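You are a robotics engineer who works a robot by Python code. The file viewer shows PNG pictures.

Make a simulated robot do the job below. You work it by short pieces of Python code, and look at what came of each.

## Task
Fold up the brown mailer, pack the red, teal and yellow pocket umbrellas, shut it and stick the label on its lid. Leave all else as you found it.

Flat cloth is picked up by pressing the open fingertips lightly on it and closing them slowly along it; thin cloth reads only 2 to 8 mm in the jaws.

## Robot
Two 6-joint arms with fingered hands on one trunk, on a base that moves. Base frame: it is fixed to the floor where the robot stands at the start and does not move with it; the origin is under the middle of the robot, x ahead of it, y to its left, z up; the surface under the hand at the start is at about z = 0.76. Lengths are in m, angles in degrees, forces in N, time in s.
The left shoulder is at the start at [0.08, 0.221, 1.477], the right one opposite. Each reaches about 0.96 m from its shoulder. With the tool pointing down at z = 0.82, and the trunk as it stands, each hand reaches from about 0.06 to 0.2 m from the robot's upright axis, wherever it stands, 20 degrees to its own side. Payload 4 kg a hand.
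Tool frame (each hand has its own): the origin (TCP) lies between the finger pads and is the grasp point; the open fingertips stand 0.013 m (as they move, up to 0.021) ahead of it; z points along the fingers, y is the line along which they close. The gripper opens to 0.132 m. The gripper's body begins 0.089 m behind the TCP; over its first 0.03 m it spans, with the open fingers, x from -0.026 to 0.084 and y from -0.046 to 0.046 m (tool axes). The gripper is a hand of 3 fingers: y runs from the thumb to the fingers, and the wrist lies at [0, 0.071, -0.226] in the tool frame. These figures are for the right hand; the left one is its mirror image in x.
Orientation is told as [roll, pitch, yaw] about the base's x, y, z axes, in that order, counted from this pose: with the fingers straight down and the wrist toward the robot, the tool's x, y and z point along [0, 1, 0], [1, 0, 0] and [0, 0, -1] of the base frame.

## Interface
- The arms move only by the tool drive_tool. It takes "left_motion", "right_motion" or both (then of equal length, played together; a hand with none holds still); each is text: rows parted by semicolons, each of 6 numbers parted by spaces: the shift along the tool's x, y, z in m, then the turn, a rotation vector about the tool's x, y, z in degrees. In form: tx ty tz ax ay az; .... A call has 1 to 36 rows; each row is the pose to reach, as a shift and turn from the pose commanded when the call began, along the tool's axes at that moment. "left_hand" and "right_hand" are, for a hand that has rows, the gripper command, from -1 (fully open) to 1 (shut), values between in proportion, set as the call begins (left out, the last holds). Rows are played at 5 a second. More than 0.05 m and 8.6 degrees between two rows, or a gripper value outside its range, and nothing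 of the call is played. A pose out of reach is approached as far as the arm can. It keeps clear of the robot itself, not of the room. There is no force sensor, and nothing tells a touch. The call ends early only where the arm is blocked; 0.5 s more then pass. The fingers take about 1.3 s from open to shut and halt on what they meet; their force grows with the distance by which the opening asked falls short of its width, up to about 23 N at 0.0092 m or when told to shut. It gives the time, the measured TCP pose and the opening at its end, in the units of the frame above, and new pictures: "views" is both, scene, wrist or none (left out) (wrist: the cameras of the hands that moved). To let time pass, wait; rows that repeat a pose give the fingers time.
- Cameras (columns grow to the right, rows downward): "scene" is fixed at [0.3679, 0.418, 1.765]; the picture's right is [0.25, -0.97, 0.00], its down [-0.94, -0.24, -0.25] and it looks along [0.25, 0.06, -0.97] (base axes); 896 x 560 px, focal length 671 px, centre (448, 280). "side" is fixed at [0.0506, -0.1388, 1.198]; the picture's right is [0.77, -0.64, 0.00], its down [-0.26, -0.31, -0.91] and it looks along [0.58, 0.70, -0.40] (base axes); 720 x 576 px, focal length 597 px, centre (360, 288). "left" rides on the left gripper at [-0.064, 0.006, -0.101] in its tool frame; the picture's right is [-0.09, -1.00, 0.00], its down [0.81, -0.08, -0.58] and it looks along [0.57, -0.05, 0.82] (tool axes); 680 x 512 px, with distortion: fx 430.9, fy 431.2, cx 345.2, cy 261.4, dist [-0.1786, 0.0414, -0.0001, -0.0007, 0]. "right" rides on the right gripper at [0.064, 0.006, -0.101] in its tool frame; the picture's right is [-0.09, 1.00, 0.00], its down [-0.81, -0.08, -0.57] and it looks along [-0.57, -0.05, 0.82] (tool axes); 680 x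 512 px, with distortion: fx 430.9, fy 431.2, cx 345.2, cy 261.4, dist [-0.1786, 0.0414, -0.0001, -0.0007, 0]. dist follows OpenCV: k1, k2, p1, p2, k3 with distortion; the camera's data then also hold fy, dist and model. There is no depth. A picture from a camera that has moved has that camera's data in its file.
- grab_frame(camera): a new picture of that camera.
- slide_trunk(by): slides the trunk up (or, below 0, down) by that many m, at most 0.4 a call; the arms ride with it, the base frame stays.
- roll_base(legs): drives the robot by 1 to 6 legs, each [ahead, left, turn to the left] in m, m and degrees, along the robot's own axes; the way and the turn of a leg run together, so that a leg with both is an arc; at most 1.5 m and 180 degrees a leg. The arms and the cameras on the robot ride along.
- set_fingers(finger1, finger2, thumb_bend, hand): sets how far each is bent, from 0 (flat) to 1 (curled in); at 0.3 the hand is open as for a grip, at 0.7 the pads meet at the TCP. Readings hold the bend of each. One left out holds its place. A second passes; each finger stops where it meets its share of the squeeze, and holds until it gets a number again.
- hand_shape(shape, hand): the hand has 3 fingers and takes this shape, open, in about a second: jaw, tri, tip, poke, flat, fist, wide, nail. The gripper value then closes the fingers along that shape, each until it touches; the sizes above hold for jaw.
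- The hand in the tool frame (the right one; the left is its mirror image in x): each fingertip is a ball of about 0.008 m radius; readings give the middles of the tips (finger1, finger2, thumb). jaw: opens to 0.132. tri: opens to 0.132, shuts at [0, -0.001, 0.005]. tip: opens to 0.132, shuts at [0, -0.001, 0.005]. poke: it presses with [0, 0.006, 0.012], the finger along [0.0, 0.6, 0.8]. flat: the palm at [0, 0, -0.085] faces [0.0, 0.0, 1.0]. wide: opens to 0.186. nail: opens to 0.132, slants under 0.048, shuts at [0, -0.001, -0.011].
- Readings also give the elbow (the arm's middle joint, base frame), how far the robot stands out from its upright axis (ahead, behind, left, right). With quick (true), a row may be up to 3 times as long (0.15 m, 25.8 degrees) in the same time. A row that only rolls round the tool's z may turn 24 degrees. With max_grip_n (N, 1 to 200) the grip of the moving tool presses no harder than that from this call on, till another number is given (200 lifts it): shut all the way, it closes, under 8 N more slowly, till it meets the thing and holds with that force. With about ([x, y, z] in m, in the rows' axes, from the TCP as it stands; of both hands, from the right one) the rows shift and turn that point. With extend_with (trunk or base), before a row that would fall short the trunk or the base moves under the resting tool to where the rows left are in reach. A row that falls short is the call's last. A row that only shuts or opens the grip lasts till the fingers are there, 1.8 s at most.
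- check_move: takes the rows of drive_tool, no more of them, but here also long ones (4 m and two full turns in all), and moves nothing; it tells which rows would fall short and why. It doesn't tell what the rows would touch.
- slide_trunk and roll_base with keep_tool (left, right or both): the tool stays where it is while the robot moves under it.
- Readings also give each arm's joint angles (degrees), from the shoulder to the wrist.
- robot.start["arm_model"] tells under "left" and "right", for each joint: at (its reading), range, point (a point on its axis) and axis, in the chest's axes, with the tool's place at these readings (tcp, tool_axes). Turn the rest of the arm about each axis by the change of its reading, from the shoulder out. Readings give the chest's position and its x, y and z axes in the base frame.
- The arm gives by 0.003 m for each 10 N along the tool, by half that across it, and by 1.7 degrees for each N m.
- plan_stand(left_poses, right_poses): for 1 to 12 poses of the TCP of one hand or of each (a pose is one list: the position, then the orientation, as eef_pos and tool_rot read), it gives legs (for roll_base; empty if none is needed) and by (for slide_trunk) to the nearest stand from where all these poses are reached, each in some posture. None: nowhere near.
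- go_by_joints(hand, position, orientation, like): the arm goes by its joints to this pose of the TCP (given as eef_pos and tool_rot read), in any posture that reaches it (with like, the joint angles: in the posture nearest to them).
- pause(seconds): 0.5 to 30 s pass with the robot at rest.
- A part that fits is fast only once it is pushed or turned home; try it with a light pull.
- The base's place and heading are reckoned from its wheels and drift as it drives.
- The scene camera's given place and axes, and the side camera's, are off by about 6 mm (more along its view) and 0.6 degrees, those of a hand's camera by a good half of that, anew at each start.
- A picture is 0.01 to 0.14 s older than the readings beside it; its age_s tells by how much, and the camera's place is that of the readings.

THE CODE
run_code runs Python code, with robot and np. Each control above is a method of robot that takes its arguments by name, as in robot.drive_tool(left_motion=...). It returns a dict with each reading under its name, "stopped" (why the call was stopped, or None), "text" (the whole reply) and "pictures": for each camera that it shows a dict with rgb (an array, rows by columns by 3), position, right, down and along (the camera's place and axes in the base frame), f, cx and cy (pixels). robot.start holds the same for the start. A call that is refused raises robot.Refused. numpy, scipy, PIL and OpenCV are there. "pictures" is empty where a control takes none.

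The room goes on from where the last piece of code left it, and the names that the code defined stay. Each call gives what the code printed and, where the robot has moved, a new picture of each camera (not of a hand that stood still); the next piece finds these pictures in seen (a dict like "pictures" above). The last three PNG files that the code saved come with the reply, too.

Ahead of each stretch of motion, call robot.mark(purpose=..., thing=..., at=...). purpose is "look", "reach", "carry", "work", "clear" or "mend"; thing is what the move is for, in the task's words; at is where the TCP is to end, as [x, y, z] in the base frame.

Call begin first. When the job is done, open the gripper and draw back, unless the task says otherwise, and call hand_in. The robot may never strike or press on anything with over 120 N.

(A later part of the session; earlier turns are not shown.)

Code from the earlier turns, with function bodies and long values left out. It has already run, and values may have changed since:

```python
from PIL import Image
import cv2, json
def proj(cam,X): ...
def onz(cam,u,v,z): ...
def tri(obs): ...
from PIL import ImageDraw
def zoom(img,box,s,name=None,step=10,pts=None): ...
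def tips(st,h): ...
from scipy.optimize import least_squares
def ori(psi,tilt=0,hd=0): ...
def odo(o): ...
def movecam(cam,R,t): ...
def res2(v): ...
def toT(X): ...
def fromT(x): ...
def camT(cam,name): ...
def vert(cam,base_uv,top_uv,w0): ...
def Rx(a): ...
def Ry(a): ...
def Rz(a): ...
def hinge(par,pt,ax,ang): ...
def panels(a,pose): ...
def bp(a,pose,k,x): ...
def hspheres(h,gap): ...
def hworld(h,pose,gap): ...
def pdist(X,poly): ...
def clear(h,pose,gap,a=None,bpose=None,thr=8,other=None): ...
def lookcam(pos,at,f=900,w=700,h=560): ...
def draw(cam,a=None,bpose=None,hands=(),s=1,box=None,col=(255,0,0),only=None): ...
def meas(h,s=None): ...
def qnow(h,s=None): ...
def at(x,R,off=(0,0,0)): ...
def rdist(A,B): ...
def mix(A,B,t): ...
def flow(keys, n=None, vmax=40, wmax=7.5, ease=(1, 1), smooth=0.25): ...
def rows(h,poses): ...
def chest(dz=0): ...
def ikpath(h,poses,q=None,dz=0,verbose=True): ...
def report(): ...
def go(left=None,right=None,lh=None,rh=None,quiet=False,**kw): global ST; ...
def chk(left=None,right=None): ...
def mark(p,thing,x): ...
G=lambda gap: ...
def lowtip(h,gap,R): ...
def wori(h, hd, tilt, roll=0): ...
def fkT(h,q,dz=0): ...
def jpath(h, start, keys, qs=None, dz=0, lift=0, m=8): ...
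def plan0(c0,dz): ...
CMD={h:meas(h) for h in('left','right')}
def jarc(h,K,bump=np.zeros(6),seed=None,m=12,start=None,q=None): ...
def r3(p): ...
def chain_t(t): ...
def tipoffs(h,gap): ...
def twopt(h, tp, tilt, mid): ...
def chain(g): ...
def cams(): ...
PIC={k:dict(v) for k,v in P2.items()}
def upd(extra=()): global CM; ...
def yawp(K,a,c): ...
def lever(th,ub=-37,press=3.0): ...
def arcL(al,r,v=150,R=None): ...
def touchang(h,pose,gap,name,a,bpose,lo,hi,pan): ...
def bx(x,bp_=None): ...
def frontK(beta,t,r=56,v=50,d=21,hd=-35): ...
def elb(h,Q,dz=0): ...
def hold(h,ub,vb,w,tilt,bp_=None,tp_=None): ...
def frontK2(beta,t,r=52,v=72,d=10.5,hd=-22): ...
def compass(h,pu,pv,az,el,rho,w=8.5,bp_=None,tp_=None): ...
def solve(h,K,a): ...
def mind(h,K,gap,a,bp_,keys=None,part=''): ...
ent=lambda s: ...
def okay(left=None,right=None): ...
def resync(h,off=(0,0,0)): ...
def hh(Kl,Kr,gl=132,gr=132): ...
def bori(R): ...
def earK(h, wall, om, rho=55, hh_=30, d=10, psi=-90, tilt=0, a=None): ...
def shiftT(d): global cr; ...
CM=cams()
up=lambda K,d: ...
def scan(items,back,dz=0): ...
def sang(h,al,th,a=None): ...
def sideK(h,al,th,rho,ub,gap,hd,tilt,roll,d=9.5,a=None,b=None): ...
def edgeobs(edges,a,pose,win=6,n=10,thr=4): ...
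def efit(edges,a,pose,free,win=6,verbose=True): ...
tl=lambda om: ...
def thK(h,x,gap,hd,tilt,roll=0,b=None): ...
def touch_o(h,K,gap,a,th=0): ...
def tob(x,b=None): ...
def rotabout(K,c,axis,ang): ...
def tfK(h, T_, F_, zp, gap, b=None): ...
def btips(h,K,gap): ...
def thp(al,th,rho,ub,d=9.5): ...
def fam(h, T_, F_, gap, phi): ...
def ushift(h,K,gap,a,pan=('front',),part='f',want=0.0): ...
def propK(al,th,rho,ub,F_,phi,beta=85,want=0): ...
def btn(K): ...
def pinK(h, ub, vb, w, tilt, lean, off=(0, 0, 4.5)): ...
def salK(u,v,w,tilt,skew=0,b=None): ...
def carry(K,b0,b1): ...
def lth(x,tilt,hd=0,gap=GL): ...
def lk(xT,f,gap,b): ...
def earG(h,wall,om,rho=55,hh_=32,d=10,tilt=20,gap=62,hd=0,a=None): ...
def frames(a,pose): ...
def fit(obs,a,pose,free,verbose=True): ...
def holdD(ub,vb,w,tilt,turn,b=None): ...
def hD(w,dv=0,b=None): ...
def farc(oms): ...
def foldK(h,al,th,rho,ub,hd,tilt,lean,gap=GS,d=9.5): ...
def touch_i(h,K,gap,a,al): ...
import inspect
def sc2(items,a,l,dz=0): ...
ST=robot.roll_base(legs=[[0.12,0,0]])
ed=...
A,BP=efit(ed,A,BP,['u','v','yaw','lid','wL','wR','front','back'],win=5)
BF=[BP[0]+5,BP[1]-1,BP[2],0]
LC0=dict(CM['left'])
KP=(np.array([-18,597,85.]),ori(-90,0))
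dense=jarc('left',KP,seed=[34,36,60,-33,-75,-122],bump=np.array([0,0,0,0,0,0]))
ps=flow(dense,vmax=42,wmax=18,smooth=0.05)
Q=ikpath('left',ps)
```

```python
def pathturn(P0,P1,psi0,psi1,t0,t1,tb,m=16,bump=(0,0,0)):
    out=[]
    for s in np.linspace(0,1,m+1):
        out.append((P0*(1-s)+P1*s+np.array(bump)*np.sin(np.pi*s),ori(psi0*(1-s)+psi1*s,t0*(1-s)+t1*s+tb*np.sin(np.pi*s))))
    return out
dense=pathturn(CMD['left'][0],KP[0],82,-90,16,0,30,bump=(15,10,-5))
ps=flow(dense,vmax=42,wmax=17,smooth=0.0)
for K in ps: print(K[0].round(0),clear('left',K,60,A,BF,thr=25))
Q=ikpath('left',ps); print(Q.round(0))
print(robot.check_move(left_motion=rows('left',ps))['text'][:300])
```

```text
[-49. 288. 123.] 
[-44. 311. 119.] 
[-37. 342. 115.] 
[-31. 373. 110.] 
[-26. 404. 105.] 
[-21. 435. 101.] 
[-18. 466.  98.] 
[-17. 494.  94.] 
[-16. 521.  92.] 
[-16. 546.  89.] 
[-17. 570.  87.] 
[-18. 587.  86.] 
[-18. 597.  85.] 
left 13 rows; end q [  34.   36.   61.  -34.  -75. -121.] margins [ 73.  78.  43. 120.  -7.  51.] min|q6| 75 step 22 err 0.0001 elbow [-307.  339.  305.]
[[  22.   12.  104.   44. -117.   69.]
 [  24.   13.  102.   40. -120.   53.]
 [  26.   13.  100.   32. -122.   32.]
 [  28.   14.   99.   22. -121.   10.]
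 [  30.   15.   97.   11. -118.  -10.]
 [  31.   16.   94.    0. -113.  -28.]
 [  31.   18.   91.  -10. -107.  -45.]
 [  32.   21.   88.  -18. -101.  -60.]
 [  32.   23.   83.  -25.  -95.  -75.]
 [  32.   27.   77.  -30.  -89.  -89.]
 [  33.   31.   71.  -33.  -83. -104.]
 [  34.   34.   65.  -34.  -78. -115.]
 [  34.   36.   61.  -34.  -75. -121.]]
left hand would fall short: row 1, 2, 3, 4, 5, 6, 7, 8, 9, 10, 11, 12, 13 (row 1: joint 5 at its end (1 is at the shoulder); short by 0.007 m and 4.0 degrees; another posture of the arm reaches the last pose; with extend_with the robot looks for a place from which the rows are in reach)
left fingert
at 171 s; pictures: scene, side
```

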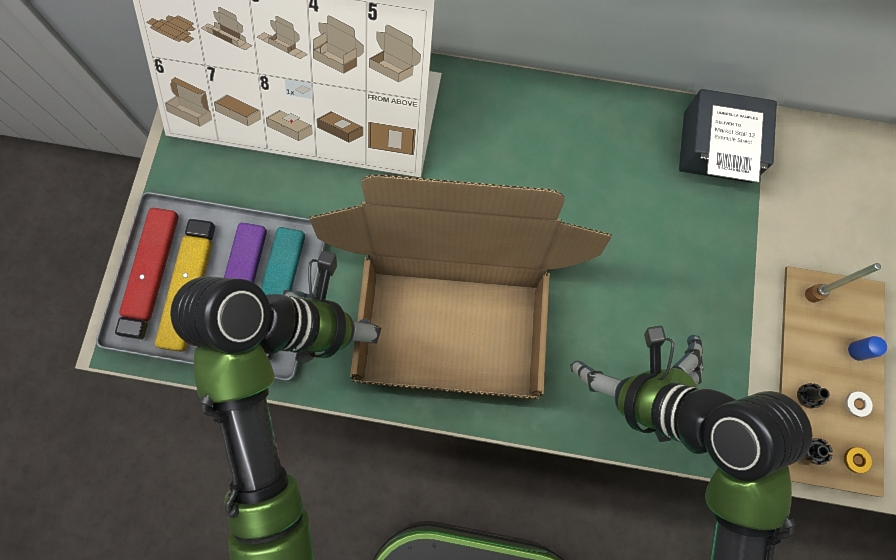

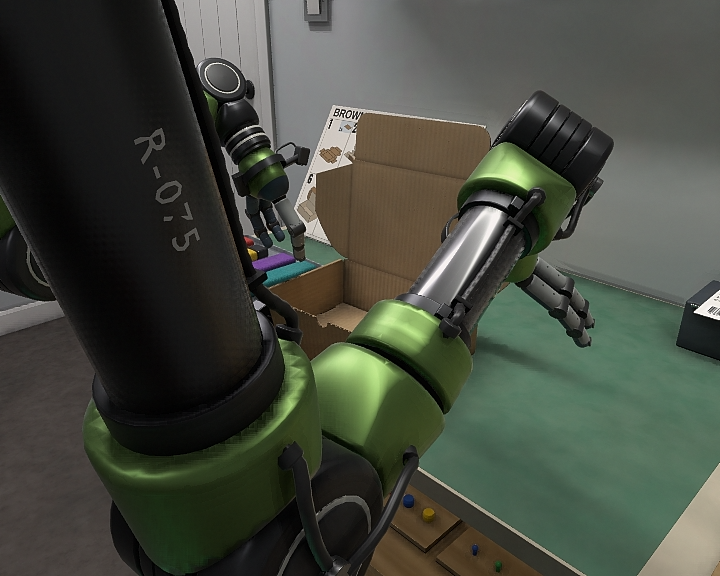

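```python
def hyb(h,K0,K1,seed=None,bump=(0,0,0),m=16,q0=None,wb=(0,0,0),pts=None,ease=None):
    q0=ikpath(h,[K0],q=q0,verbose=False)[-1]
    q1=ikpath(h,[K1],q=np.array(seed,float),verbose=False)[-1] if seed is not None else ikpath(h,flow([K0,K1]),q=q0,verbose=False)[-1]
    out=[K0]; q=q0.copy()
    for s in np.linspace(0,1,m+1)[1:-1]:
        P=K0[0]*(1-s)+K1[0]*s+np.array(bump)*np.sin(np.pi*s) if pts is None else pts(s)
        e=s if ease is None else ease(s)
        w=q0[3:]*(1-e)+q1[3:]*e+np.array(wb)*np.sin(np.pi*s)
        r=least_squares(lambda x: fkT(h,np.r_[x,w])[0]-P,q[:3]); q=np.r_[r.x,w]; out.append(fkT(h,q))
    return out+[K1]
dense=hyb('left',CMD['left'],KP,seed=[34,36,60,-33,-75,-122],bump=(25,10,0))
ps=flow(dense,vmax=42,wmax=17,smooth=0.0)
for K in ps: print(K[0].round(0),clear('left',K,60,A,BF,thr=25))
Q=ikpath('left',ps); print(Q.round(0))
print(okay(left=ps))
```

```text
[-48. 289. 123.] 
[-40. 314. 121.] 
[-30. 348. 117.] 
[-21. 381. 113.] 
[-15. 412. 109.] 
[-11. 441. 106.] 
[ -8. 468. 102.] 
[ -8. 492.  99.] 
[ -8. 516.  96.] 
[-10. 538.  93.] 
[-12. 558.  90.] 
[-15. 577.  88.] 
[-17. 590.  86.] 
[-18. 597.  85.] 
left 14 rows; end q [  34.   36.   61.  -34.  -75. -121.] margins [ 71.  72.  39. 122.   2.  51.] min|q6| 75 step 19 err 0.0001 elbow [-307.  339.  305.]
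[[  21.   10.  106.   42. -113.   70.]
 [  23.    8.  108.   36. -111.   56.]
 [  25.    6.  108.   29. -107.   37.]
 [  27.    6.  106.   21. -103.   18.]
 [  30.    7.  104.   14.  -99.   -1.]
 [  32.    8.  101.    7.  -96.  -18.]
 [  34.   11.   97.    0.  -93.  -35.]
 [  35.   13.   94.   -6.  -89.  -51.]
 [  36.   17.   90.  -12.  -86.  -66.]
 [  36.   21.   85.  -18.  -84.  -80.]
 [  36.   25.   80.  -23.  -81.  -94.]
 [  35.   29.   73.  -28.  -78. -107.]
 [  35.   34.   65.  -32.  -77. -116.]
 [  34.   36.   61.  -34.  -75. -121.]]
True
at 171 s; pictures: scene, side
```

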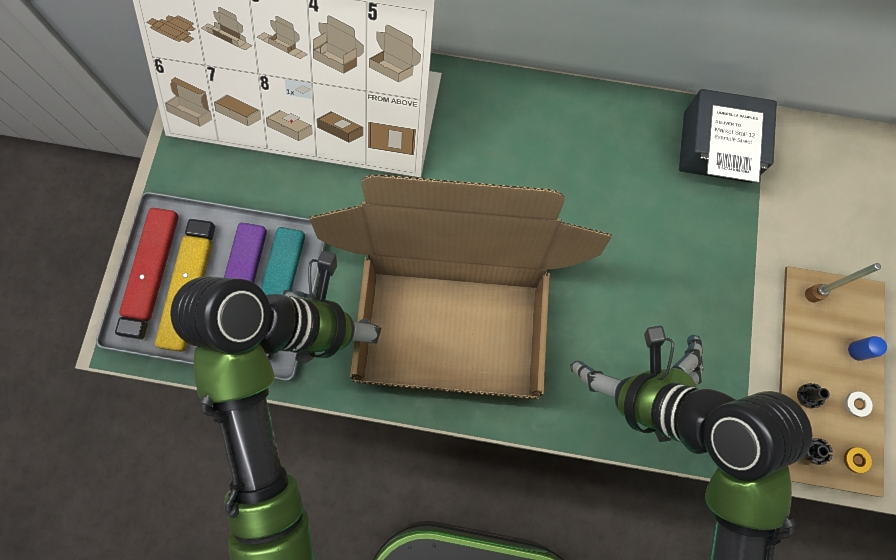

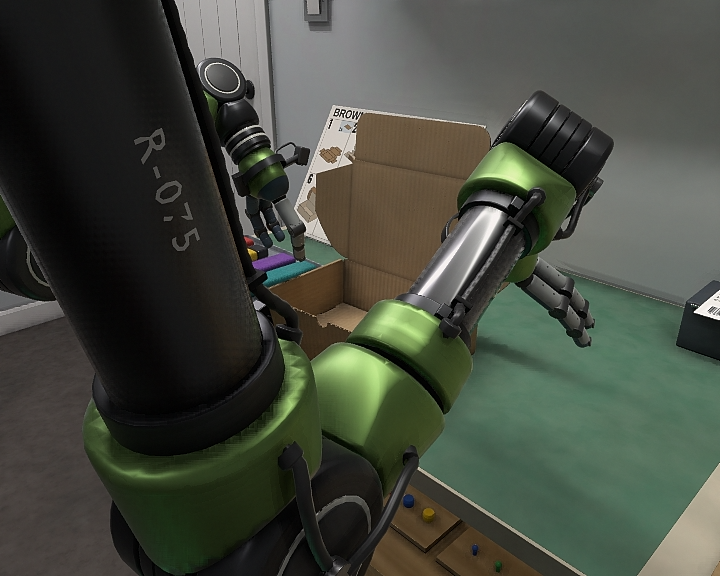

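```python
ps=flow(dense,vmax=42,wmax=8.2,smooth=0.0); print(len(ps))
mark('reach','red umbrella',[-16,598,15])
go(left=ps,lh=G(54))
```

```text
26
left tcp [-23.1 595.7  83.4] off [-5.1 -1.3 -1.6] rot off 0.9 gap 53.5 q [  34.   34.   65.  -33.  -77. -121.] tips [[-34.4, 560.7, 77.7], [-11.0, 560.5, 77.6], [-23.7, 632.2, 79.1]]
right tcp [ -45.4 -120.8  132.3] off [-0.4 -0.8 -2.7] rot off 0.2 gap 131.0 q [ -8.   5. 113.  36. -97.  79.] tips [[-11.1, -186.0, 146.1], [-30.6, -194.0, 133.7], [-65.3, -50.3, 116.9]]
t 177.4 stopped None chest z 1.347
at 177 s; pictures: scene, left, side
```

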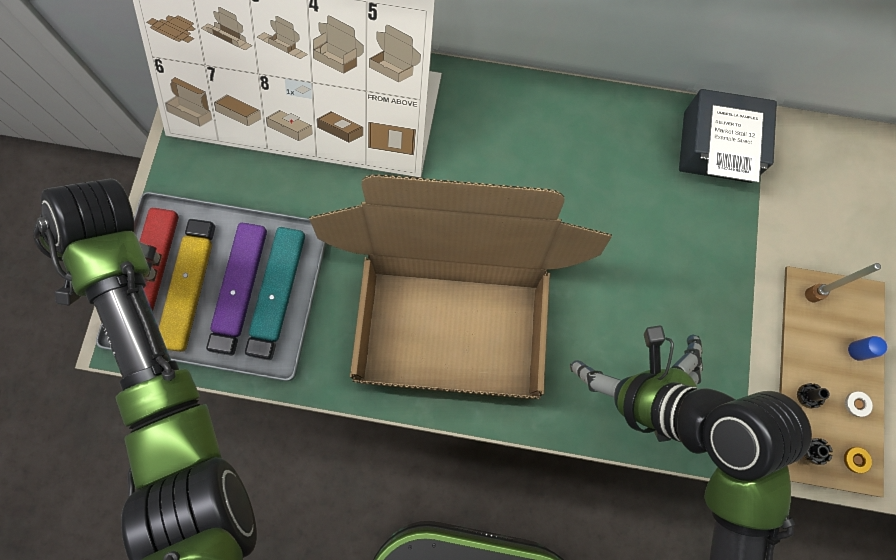

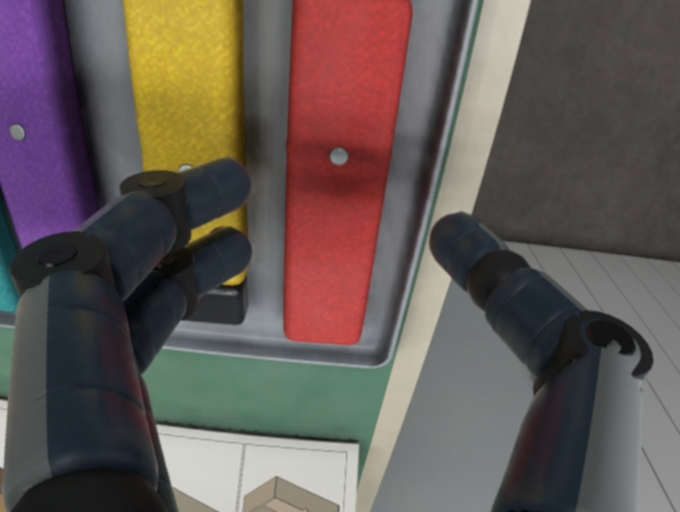

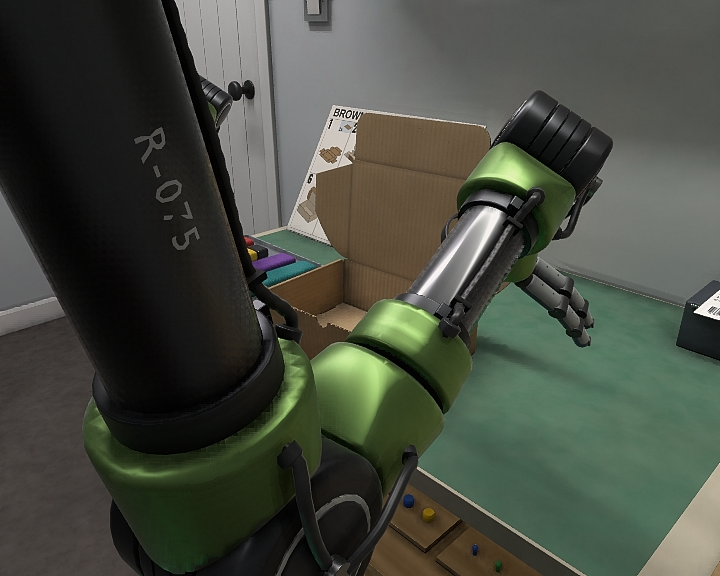

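```python
upd(); resync('left')
def dot(img,p,r=12):
    x0,y0=int(p[0])-r,int(p[1])-r; x0=max(x0,0); s=img[y0:y0+2*r,x0:x0+2*r].astype(float); sat=(s.max(2)-s.min(2))/(s.max(2)+1); m=(sat<0.25)&(s.min(2)>70)
    yy,xx=np.nonzero(m); return xx.mean()+x0+.5,yy.mean()+y0+.5
a=dot(LC0['rgb'],(22.5,153.5)); b=dot(CM['left']['rgb'],(17,131)); print(a,b,tri([(LC0,*a),(CM['left'],*b)]))
r_=dot(CM['left']['rgb'],(339,156)); print(r_,[onz(CM['left'],*r_,z).round(1) for z in(18,21,24)])
def orthoT(cam,z,u0,u1,v0,v1,s=4,name=None):
    U,V=np.meshgrid(np.arange(u1,u0,-1/s),np.arange(v1,v0,-1/s),indexing='ij'); P=proj(cam,np.stack([U,V,0*U+z],-1).reshape(-1,3)).reshape(U.shape+(2,))-0.5
    im=Image.fromarray(cv2.remap(np.ascontiguousarray(cam['rgb']),P[...,0].astype(np.float32),P[...,1].astype(np.float32),cv2.INTER_CUBIC)); d=ImageDraw.Draw(im)
    for v in range(-(-int(v0)//10)*10,int(v1),10):
        x=(v1-v)*s; d.line([(x,0),(x,8)],fill=(0,255,255))
        if v%20==0: d.text((x-8,10),str(v),fill=(0,255,255))
    for u in range(-(-int(u0)//10)*10,int(u1),10):
        y=(u1-u)*s; d.line([(0,y),(8,y)],fill=(0,255,255))
        if u%20==0: d.text((10,y-5),str(u),fill=(0,255,255))
    if name: im.save(name)
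    return im
orthoT(CM['left'],21,-100,120,430,660,4,'a.png');
```

```text
(np.float64(22.84146341463415), np.float64(153.7439024390244)) (np.float64(17.43684210526316), np.float64(132.1)) (array([-25.43255864, 453.40238921,  24.22045749]), [np.float64(1.175268756034181), np.float64(1.1752687560341677)])
(np.float64(339.0), np.float64(156.4579831932773)) [array([-23.5, 594.2,  18. ]), array([-24.6, 594.1,  21. ]), array([-25.8, 594. ,  24. ])]
at 177 s; pictures: a.png
```

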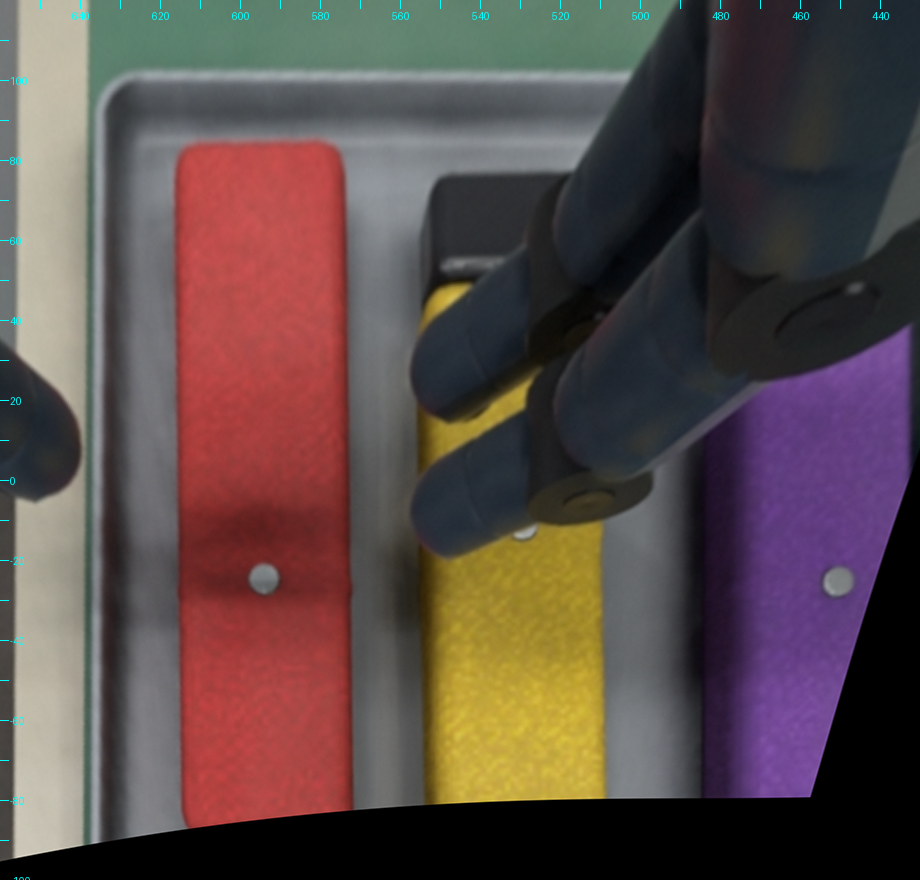

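```python
tp=toT(tips(ST,'left')); im=np.array(PIC['left']['rgb']).copy()
for t in tp:
    p=proj(CM['left'],t); d=(t-CM['left']['position'])@CM['left']['along']; cv2.circle(im,(int(p[0]*8),int(p[1]*8)),int(8*431/d*8),(255,255,0),1,cv2.LINE_AA,3)
zoom(im,(150,120,550,320),2.8,'a.png',step=20)
def pickK(u,v,yaw=0,tilt=6,w=13): return at([u,v,w],ori(-90+yaw,tilt,90+yaw),(0,0,4.5))
KY=pickK(-22,528.7,1)
print([ (KY[0]+KY[1]@o).round(1) for o in tipoffs('left',48)])
keys=[CMD['left'],(KY[0]+[0,-3,42],KY[1]),(KY[0]+[0,-1,22],KY[1]),KY]
ps=flow(keys,vmax=24,smooth=0.12)
for K in ps: print(K[0].round(1))
ikpath('left',ps);
```

```text
[array([-33.4, 496.4,   9.3]), array([ -9.4, 496.8,   9.3]), array([-22.6, 560.8,  16.8])]
[-23.  587.2  80.6]
[-22.7 572.1  75.4]
[-22.4 551.9  68.6]
[-22.1 531.9  61.3]
[-22.  526.9  42.4]
[-22.  527.8  26.4]
[-22.  528.2  17.5]
left 7 rows; end q [  26.   27.   63.  -43.  -73. -107.] margins [ 74.  90.  61. 121.  36.  52.] min|q6| 73 step 3 err 0.0000 elbow [-331.  290.  269.]
at 177 s; pictures: a.png
```

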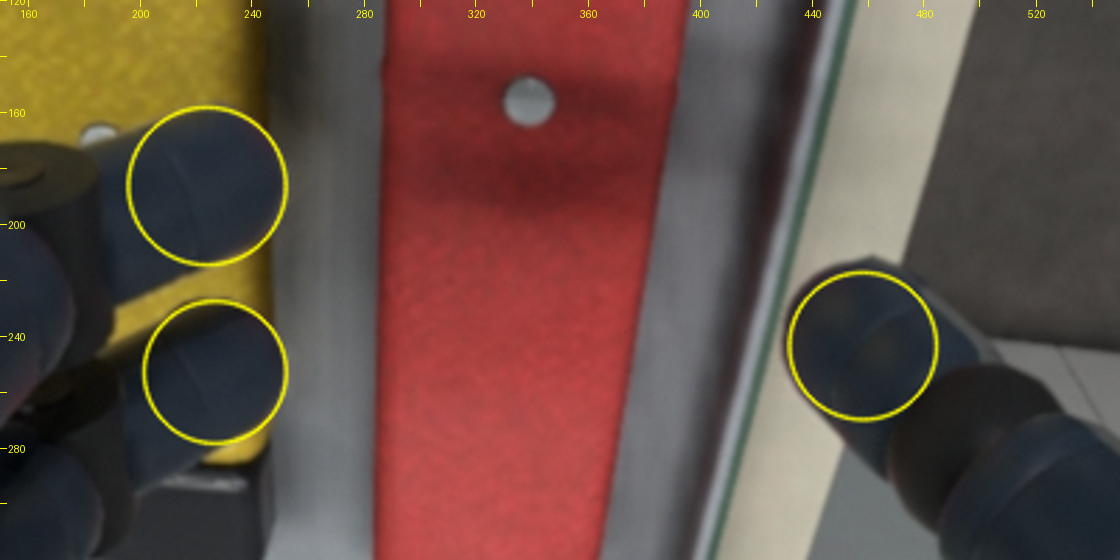

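```python
KY=pickK(-22,529,1,5.5,13.6)
keys=[CMD['left'],(KY[0]+[0,0,36],KY[1]),KY]
ps=flow(keys,vmax=20,smooth=0.2)
print([K[0].round(0).tolist() for K in ps])
mark('reach','yellow umbrella',KY[0])
go(left=ps,lh=G(47.5))
```

```text
[[-23.0, 589.0, 81.0], [-23.0, 578.0, 76.0], [-23.0, 562.0, 69.0], [-22.0, 547.0, 62.0], [-22.0, 532.0, 54.0], [-22.0, 529.0, 38.0], [-22.0, 529.0, 25.0], [-22.0, 529.0, 18.0]]
left tcp [-23.5 530.2  19.1] off [-1.5  1.6  1.1] rot off 0.4 gap 47.5 q [  26.   26.   65.  -43.  -74. -109.] tips [[-34.6, 499.9, 11.5], [-11.3, 500.6, 10.9], [-24.4, 562.2, 18.2]]
right tcp [ -45.5 -121.2  132.3] off [-0.5 -1.2 -2.7] rot off 0.2 gap 131.0 q [ -8.   5. 113.  36. -97.  79.] tips [[-11.2, -186.4, 146.1], [-30.7, -194.4, 133.7], [-65.5, -50.7, 116.9]]
t 179.5 stopped None chest z 1.3458
at 179 s; pictures: scene, left, side
```

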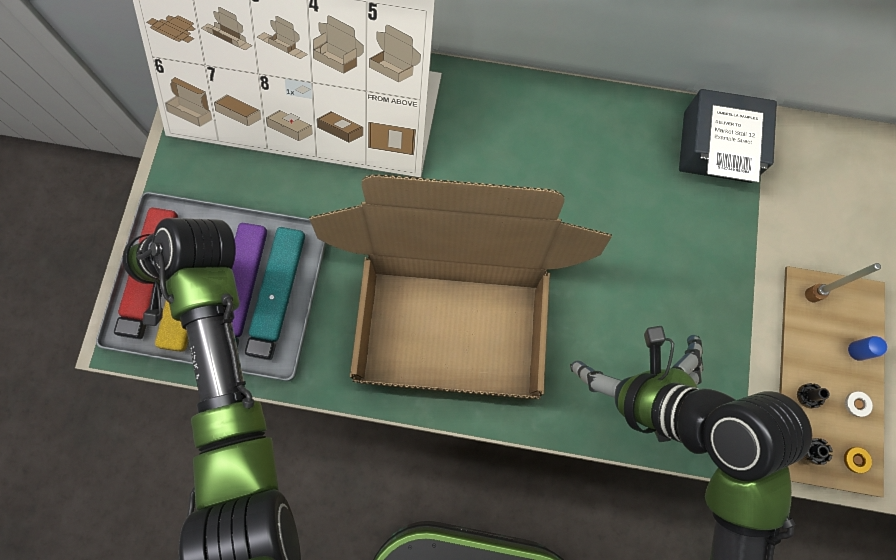

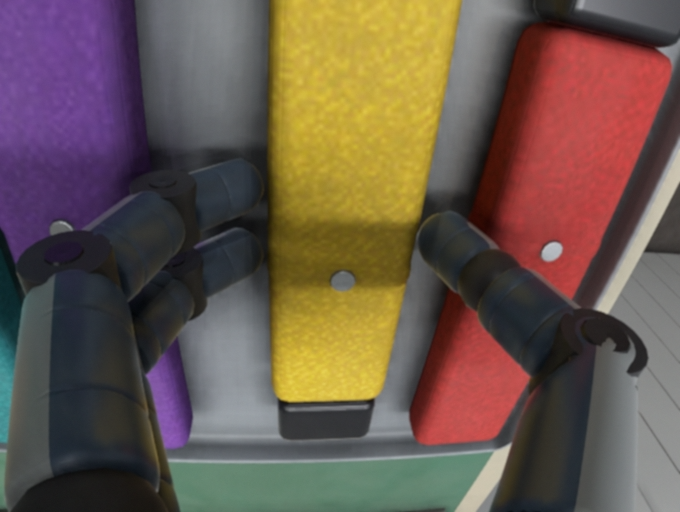

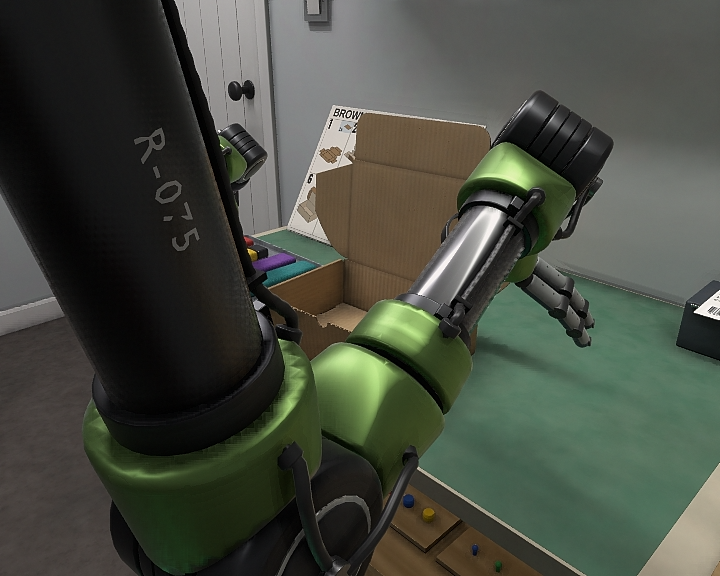

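```python
K=(CMD['left'][0]+[0,0,-1.2],CMD['left'][1])
go(left=[K,K,K],lh=1,max_grip_n=20)
def umb_tool(K,c,yaw):
    P=np.array([[x,y,0.] for x in np.linspace(-89,89,13) for y in(-10,10)])@Rz(yaw).T+c
    return (P-K[0])@K[1]
def uclear(K,U,thr=10,a=None,b=None):
    c=U@K[1].T+K[0]; out={}
    for k,pl in panels(a or A,b or BF).items():
        d=(pdist(c,pl)-11.5-0.9).min()
        if d<thr: out[k]=round(float(d))
    return out
UY=umb_tool(meas('left'),np.array([-24,530.5,11.7]),1)
def placeK(u0,w0,t,v0=0): return at(bx([u0,v0,w0]),Rz(BF[2])@ori(-180,t,0),(0,0,4.5))
A.update(front=86,back=85)
for u0 in(44,47,50):
    K=placeK(u0,21.7,27); print(u0,clear('left',K,42,A,BF,thr=6),'|',clear('left',K,50,A,BF,thr=6),uclear(K,UY))
ikpath('left',[K],q=np.array([-10,10,85,-9,-40,-162.]));
```

```text
left tcp [-22.3 529.7  18.8] off [-0.3  1.1  2. ] rot off 0.3 gap 40.8 q [  26.   27.   65.  -43.  -74. -109.] tips [[-33.5, 503.1, 10.5], [-10.6, 503.2, 10.5], [-22.9, 557.3, 18.6]]
right tcp [ -45.4 -121.1  132.3] off [-0.4 -1.1 -2.7] rot off 0.2 gap 131.0 q [ -8.   5. 113.  36. -97.  79.] tips [[-11.1, -186.3, 146.1], [-30.6, -194.3, 133.7], [-65.3, -50.6, 116.9]]
t 180.6 stopped None chest z 1.3458
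44 base/f1tip:-1 base/f2tip:-1 base/f1:1 base/f2:1 table/f1tip:1 table/f2tip:1 table/f1:4 table/f2:4 | base/f1tip:-3 base/f2tip:-3 base/f2:-1 base/f1:-1 back/th:4 back/thtip:5 table/f1tip:0 table/f2tip:0 table/f2:2 table/f1:2 {'base': 3}
47 base/f1tip:-1 base/f2tip:-1 base/f1:1 base/f2:1 back/th:4 back/thtip:5 lid/th:6 table/f1tip:1 table/f2tip:1 table/f1:4 table/f2:4 | base/f1tip:-3 base/f2tip:-3 base/f2:-1 base/f1:-1 back/th:1 back/thtip:2 lid/th:4 table/f1tip:0 table/f2tip:0 table/f2:2 table/f1:2 {'base': 3}
50 base/f1tip:-1 base/f2tip:-1 base/f1:1 base/f2:1 back/th:1 back/thtip:2 lid/th:3 table/f1tip:1 table/f2tip:1 table/f1:4 table/f2:4 | base/f1tip:-3 base/f2tip:-3 base/f2:-1 base/f1:-1 back/th:-2 back/thtip:-1 lid/th:1 table/f1tip:0 table/f2tip:0 table/f2:2 table/f1:2 {'base': 3}
left 1 rows; end q [ -12.    0.   94.  -33.  -32. -144.] margins [ 95.  66.  53. 131.  83.  28.] min|q6| 32 step 0 err 0.0000 elbow [-479.  193.  210.]
at 181 s; pictures: scene, left, side
```

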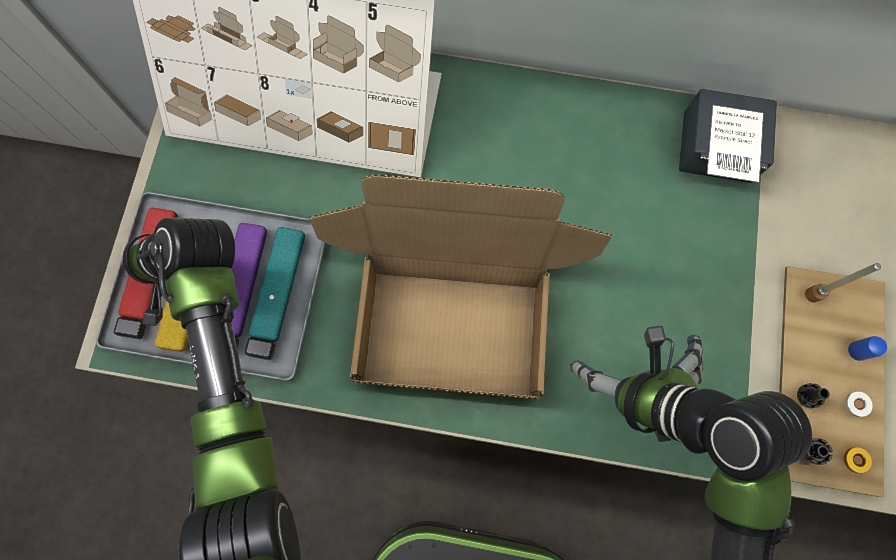

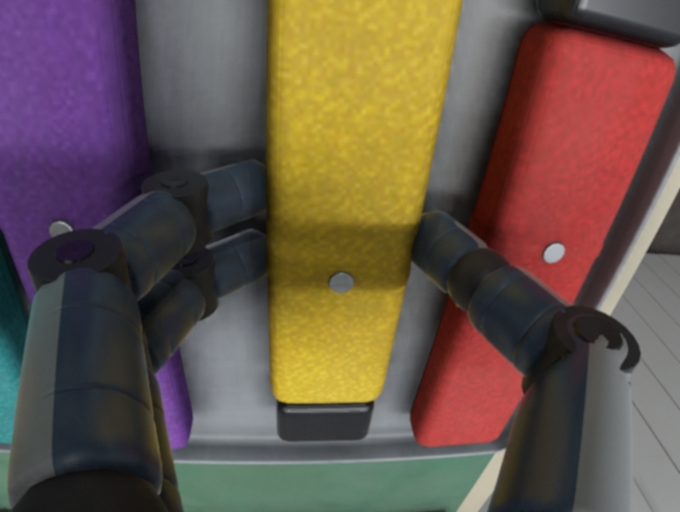

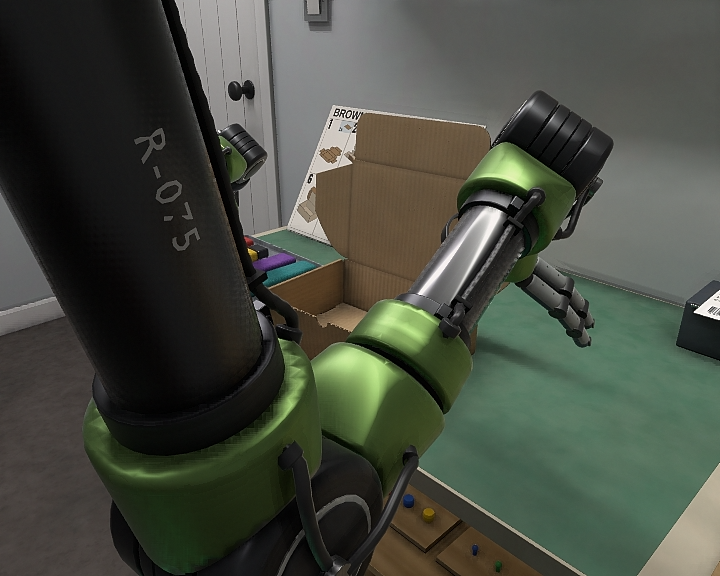

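```python
def carry_path(K0,Kend,U,back=-25,top=122,mid=0.55):
    K1=(K0[0]+[0,0,38],K0[1])
    Kp=(Kend[0].copy(),Kend[1])
    keys=[K0,K1]
    for s in np.linspace(0,1,9)[1:]:
        R=mix(K0,Kend,min(1,s/0.85))[1]
        P=K1[0]*(1-s)+Kend[0]*s; P[2]=K1[0][2]+(top-K1[0][2])*np.sin(np.pi/2*min(1,s/mid))+(Kend[0][2]-top)*max(0,(s-0.75)/0.25); P[0]+=back*np.sin(np.pi*s)
        keys.append((P,R))
    return keys
KA=placeK(22,112,24)
keys=carry_path(CMD['left'],KA,UY)
ps=flow(keys,vmax=40,wmax=8,smooth=0.1)
for K in ps: print(K[0].round(0),clear('left',K,42,A,BF,thr=15),uclear(K,UY,20))
Q=ikpath('left',ps); print(np.abs(elb('left',Q)[0][:,1]+16).min()); print(hh(KA,CMD['right'],42,132)); print(okay(left=ps))
```

```text
[-22. 529.  33.] tray/f1tip:-8 tray/f2tip:-8 tray/f1:-4 tray/f2:-4 tray/thtip:-2 tray/th:2 {}
[-24. 519.  59.]  {}
[-28. 488.  74.]  {}
[-32. 457.  87.]  {}
[-36. 426.  99.]  {}
[-38. 396. 108.]  {}
[-40. 365. 116.]  {'wL': 7}
[-40. 334. 120.]  {'wL': 9}
[-38. 303. 122.]  {}
[-36. 273. 122.]  {}
[-32. 242. 122.]  {}
[-26. 208. 121.]  {'oL': 19, 'rL': 19, 'iL': 19}
[-18. 169. 119.]  {'oL': 17, 'rL': 17, 'iL': 17}
[-12. 140. 117.]  {}
[ -8. 124. 116.]  {}
left 15 rows; end q [ -13.   -1.  111.  -23.  -50. -156.] margins [ 81.  62.  31. 122.  37.   8.] min|q6| 49 step 10 err 0.0000 elbow [-487.  194.  209.]
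210.17107883002723
(122, 'box', 'th')
True
at 181 s; pictures: scene, side
```

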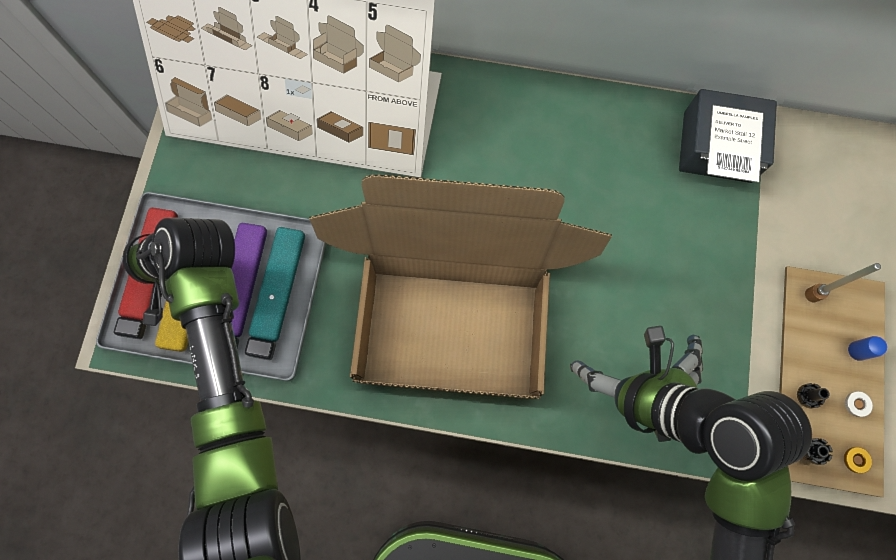

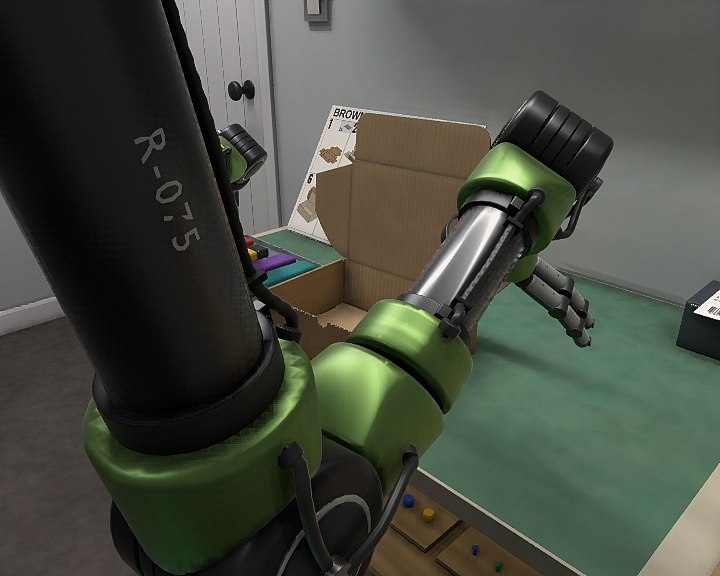

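```python
KA=placeK(22,116,24)
keys=carry_path(CMD['left'],KA,UY,back=-48,top=127)
ps=[(CMD['left'][0]+[0,0,6],CMD['left'][1])]+flow(keys,vmax=38,wmax=8,smooth=0.1)
print([uclear(K,UY,22) for K in ps]); Q=ikpath('left',ps)
mark('carry','yellow umbrella',placeK(45,22,27)[0])
go(left=ps)
```

```text
[{}, {}, {}, {}, {}, {}, {}, {}, {}, {}, {}, {}, {}, {}, {'oL': 21, 'rL': 21, 'iL': 21}, {}, {}]
left 17 rows; end q [ -13.   -1.  112.  -22.  -51. -157.] margins [ 81.  60.  27. 122.  37.   9.] min|q6| 50 step 11 err 0.0001 elbow [-486.  194.  209.]
left tcp [ -7.6 124.2 119. ] off [ 0.3 -0.1 -1.1] rot off 0.3 gap 40.9 q [ -14.   -1.  112.  -23.  -51. -156.] tips [[-31.0, 133.9, 102.9], [-29.2, 111.1, 102.7], [18.6, 126.6, 127.6]]
right tcp [ -44. -122.  133.] off [ 1. -2. -2.] rot off 0.2 gap 131.0 q [ -8.   5. 113.  36. -97.  79.] tips [[-9.7, -187.2, 146.8], [-29.2, -195.2, 134.4], [-63.9, -51.6, 117.6]]
t 185.2 stopped None chest z 1.3467
at 185 s; pictures: scene, left, side
```

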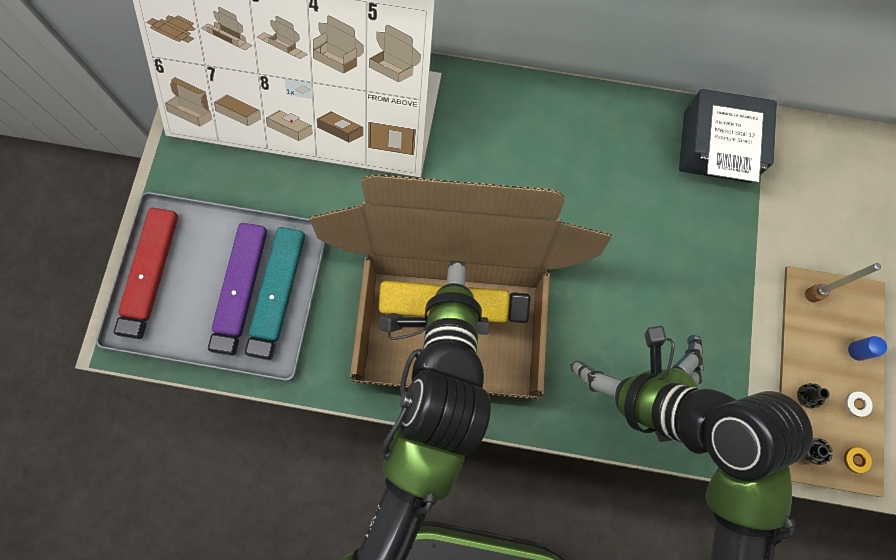

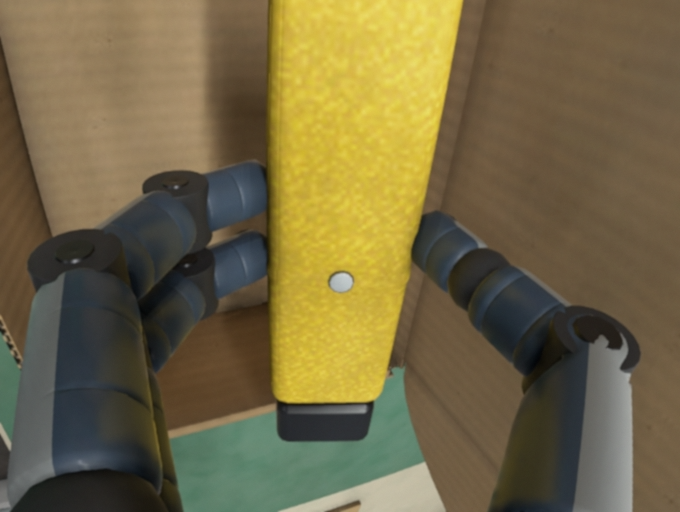

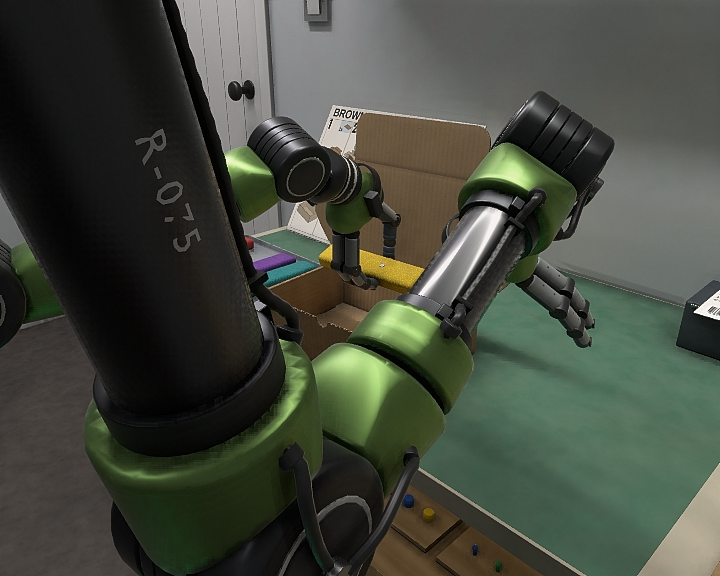

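```python
upd()
edL=[('left','front',(-85,-20),(-85,75)),('left','back',(85,10),(85,75)),('left','lid',(163.5,10),(163.5,70)),('left','lid',(163.5,-118),(163.5,-70)),('left','front',(-162.7,-75),(-162.7,-45)),('left','base',(-20,-124),(5,-124))]
A2,B2=efit(edL,A,BF,['u','v'],win=10)
Image.fromarray(draw(CM['left'],A,B2,s=1.6,only=('base','front','back','lid','iR','rR','wR'))).save('a.png')
c=UY@meas('left')[1].T+meas('left')[0]; print(tob(c[0]),tob(c[-1]))
print(tob(onz(CM['scene'],379,298,120),BP),tob(onz(CM['scene'],530,308,120),BP))
```

```text
{'u': -30.9, 'v': 123.8} n 32 rms 1.25
[ 13.70166008  90.5490521  109.68623892] [ 33.43133486 -87.38942207 115.39932417]
[ 20.24902126 101.04473545 120.        ] [  24.76753406 -102.89334308  120.        ]
at 185 s; pictures: a.png
```

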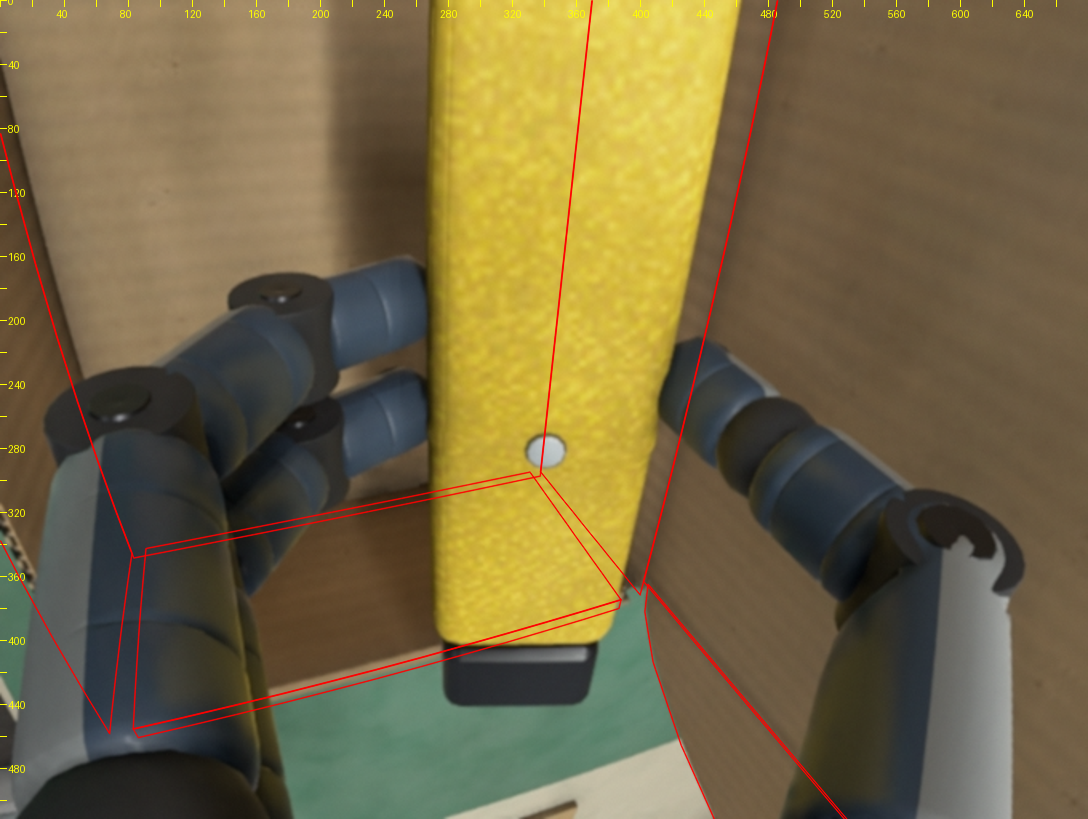

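```python
BF=[-30,123.5,4.8,0]
KB=placeK(45,23.3,27,-1)
keys=[CMD['left'],placeK(38,62,26,-1),KB]
ps=flow(keys,vmax=24,smooth=0.25)
for K in ps: print(tob(K[0]).round(0),clear('left',K,42,A,BF,thr=6),uclear(K,UY,8))
ikpath('left',ps)
go(left=ps)
```

```text
[ 24.  -1. 111.]  {}
[28. -1. 95.]  {}
[34. -1. 74.]  {}
[38. -1. 53.]  {}
[41. -1. 36.]  {}
[43. -1. 27.] base/f1tip:0 base/f2tip:0 base/f1:3 base/f2:3 table/f1tip:3 table/f2tip:3 table/f1:5 table/f2:5 {'base': 5}
left 6 rows; end q [ -13.   -1.   95.  -33.  -33. -144.] margins [ 94.  64.  36. 131.  66.  16.] min|q6| 33 step 4 err 0.0000 elbow [-486.  194.  210.]
left tcp [ 10.6 126.8  27.4] off [-2.3  0.7  0.1] rot off 0.2 gap 40.9 q [ -13.   -2.   96.  -34.  -33. -144.] tips [[-11.8, 136.6, 10.1], [-10.1, 113.7, 9.9], [36.3, 129.1, 37.3]]
right tcp [ -44.  -122.   133.1] off [ 1.  -2.  -1.9] rot off 0.2 gap 131.0 q [ -8.   5. 113.  36. -97.  79.] tips [[-9.7, -187.2, 146.9], [-29.2, -195.2, 134.5], [-63.9, -51.6, 117.7]]
t 186.9 stopped None chest z 1.3467
at 187 s; pictures: scene, left, side
```

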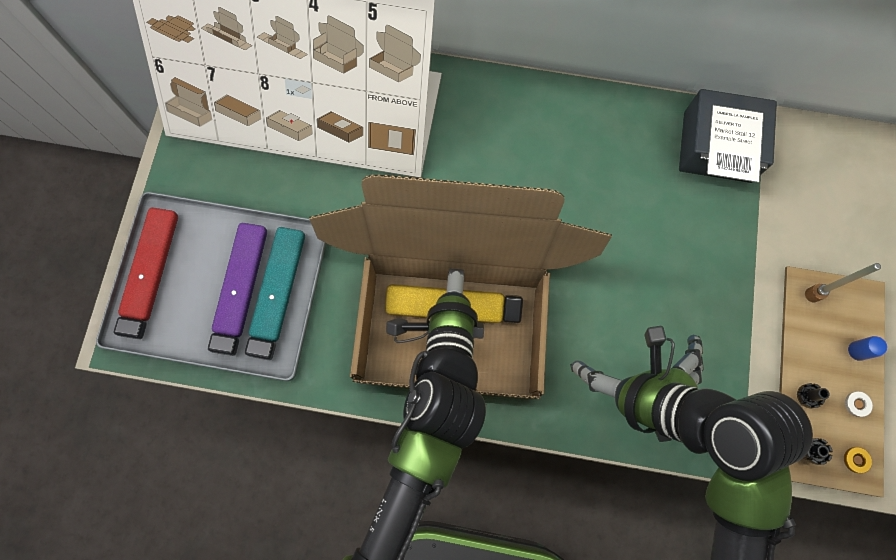

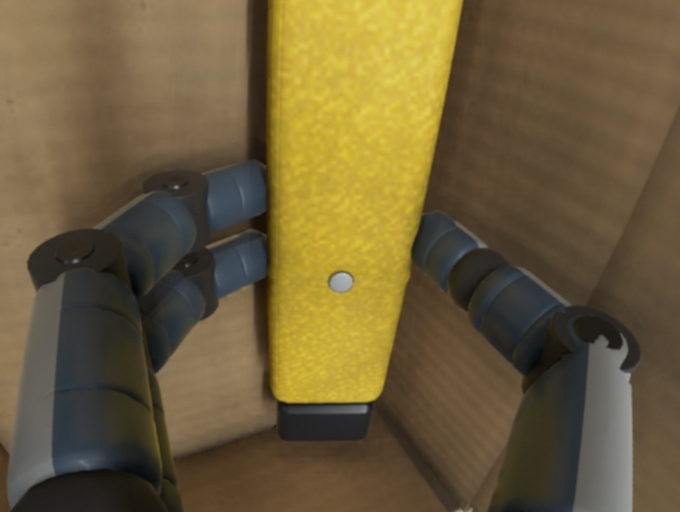

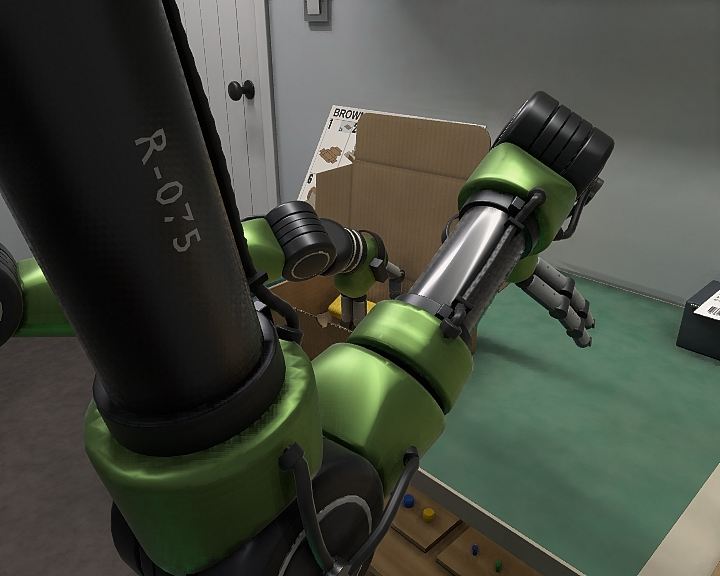

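```python
K0=CMD['left']; Ka=(K0[0]+[2,0,-0.3],K0[1])
Kout=placeK(12,118,22,12)
ps=[Ka,Ka]+flow([Ka,(Ka[0]+[-8,0,22],Ka[1]),Kout],vmax=36,smooth=0.2,ease=(1,1))
print([clear('left',K,49,A,BF,thr=3) for K in ps])
mark('clear','yellow umbrella',Kout[0])
go(left=ps,lh=G(48.5))
```

```text
['base/f1tip:-2 base/f2tip:-2 base/f2:1 base/f1:1 back/th:2 back/thtip:2 table/f1tip:1 table/f2tip:1', 'base/f1tip:-2 base/f2tip:-2 base/f2:1 base/f1:1 back/th:2 back/thtip:2 table/f1tip:1 table/f2tip:1', '', '', '', '', '']
left tcp [-21.5 137.6 119.8] off [-0.8  1.3 -2.3] rot off 0.2 gap 47.6 q [ -12.   -2.  115.  -20.  -53. -159.] tips [[-49.8, 146.8, 103.3], [-47.7, 122.7, 103.2], [9.8, 139.7, 128.4]]
right tcp [ -44.  -122.   133.1] off [ 1.  -2.  -1.9] rot off 0.2 gap 131.0 q [ -8.   5. 113.  36. -97.  78.] tips [[-9.7, -187.2, 146.9], [-29.2, -195.2, 134.5], [-63.9, -51.6, 117.7]]
t 188.8 stopped None chest z 1.3467
at 189 s; pictures: scene, left, side
```

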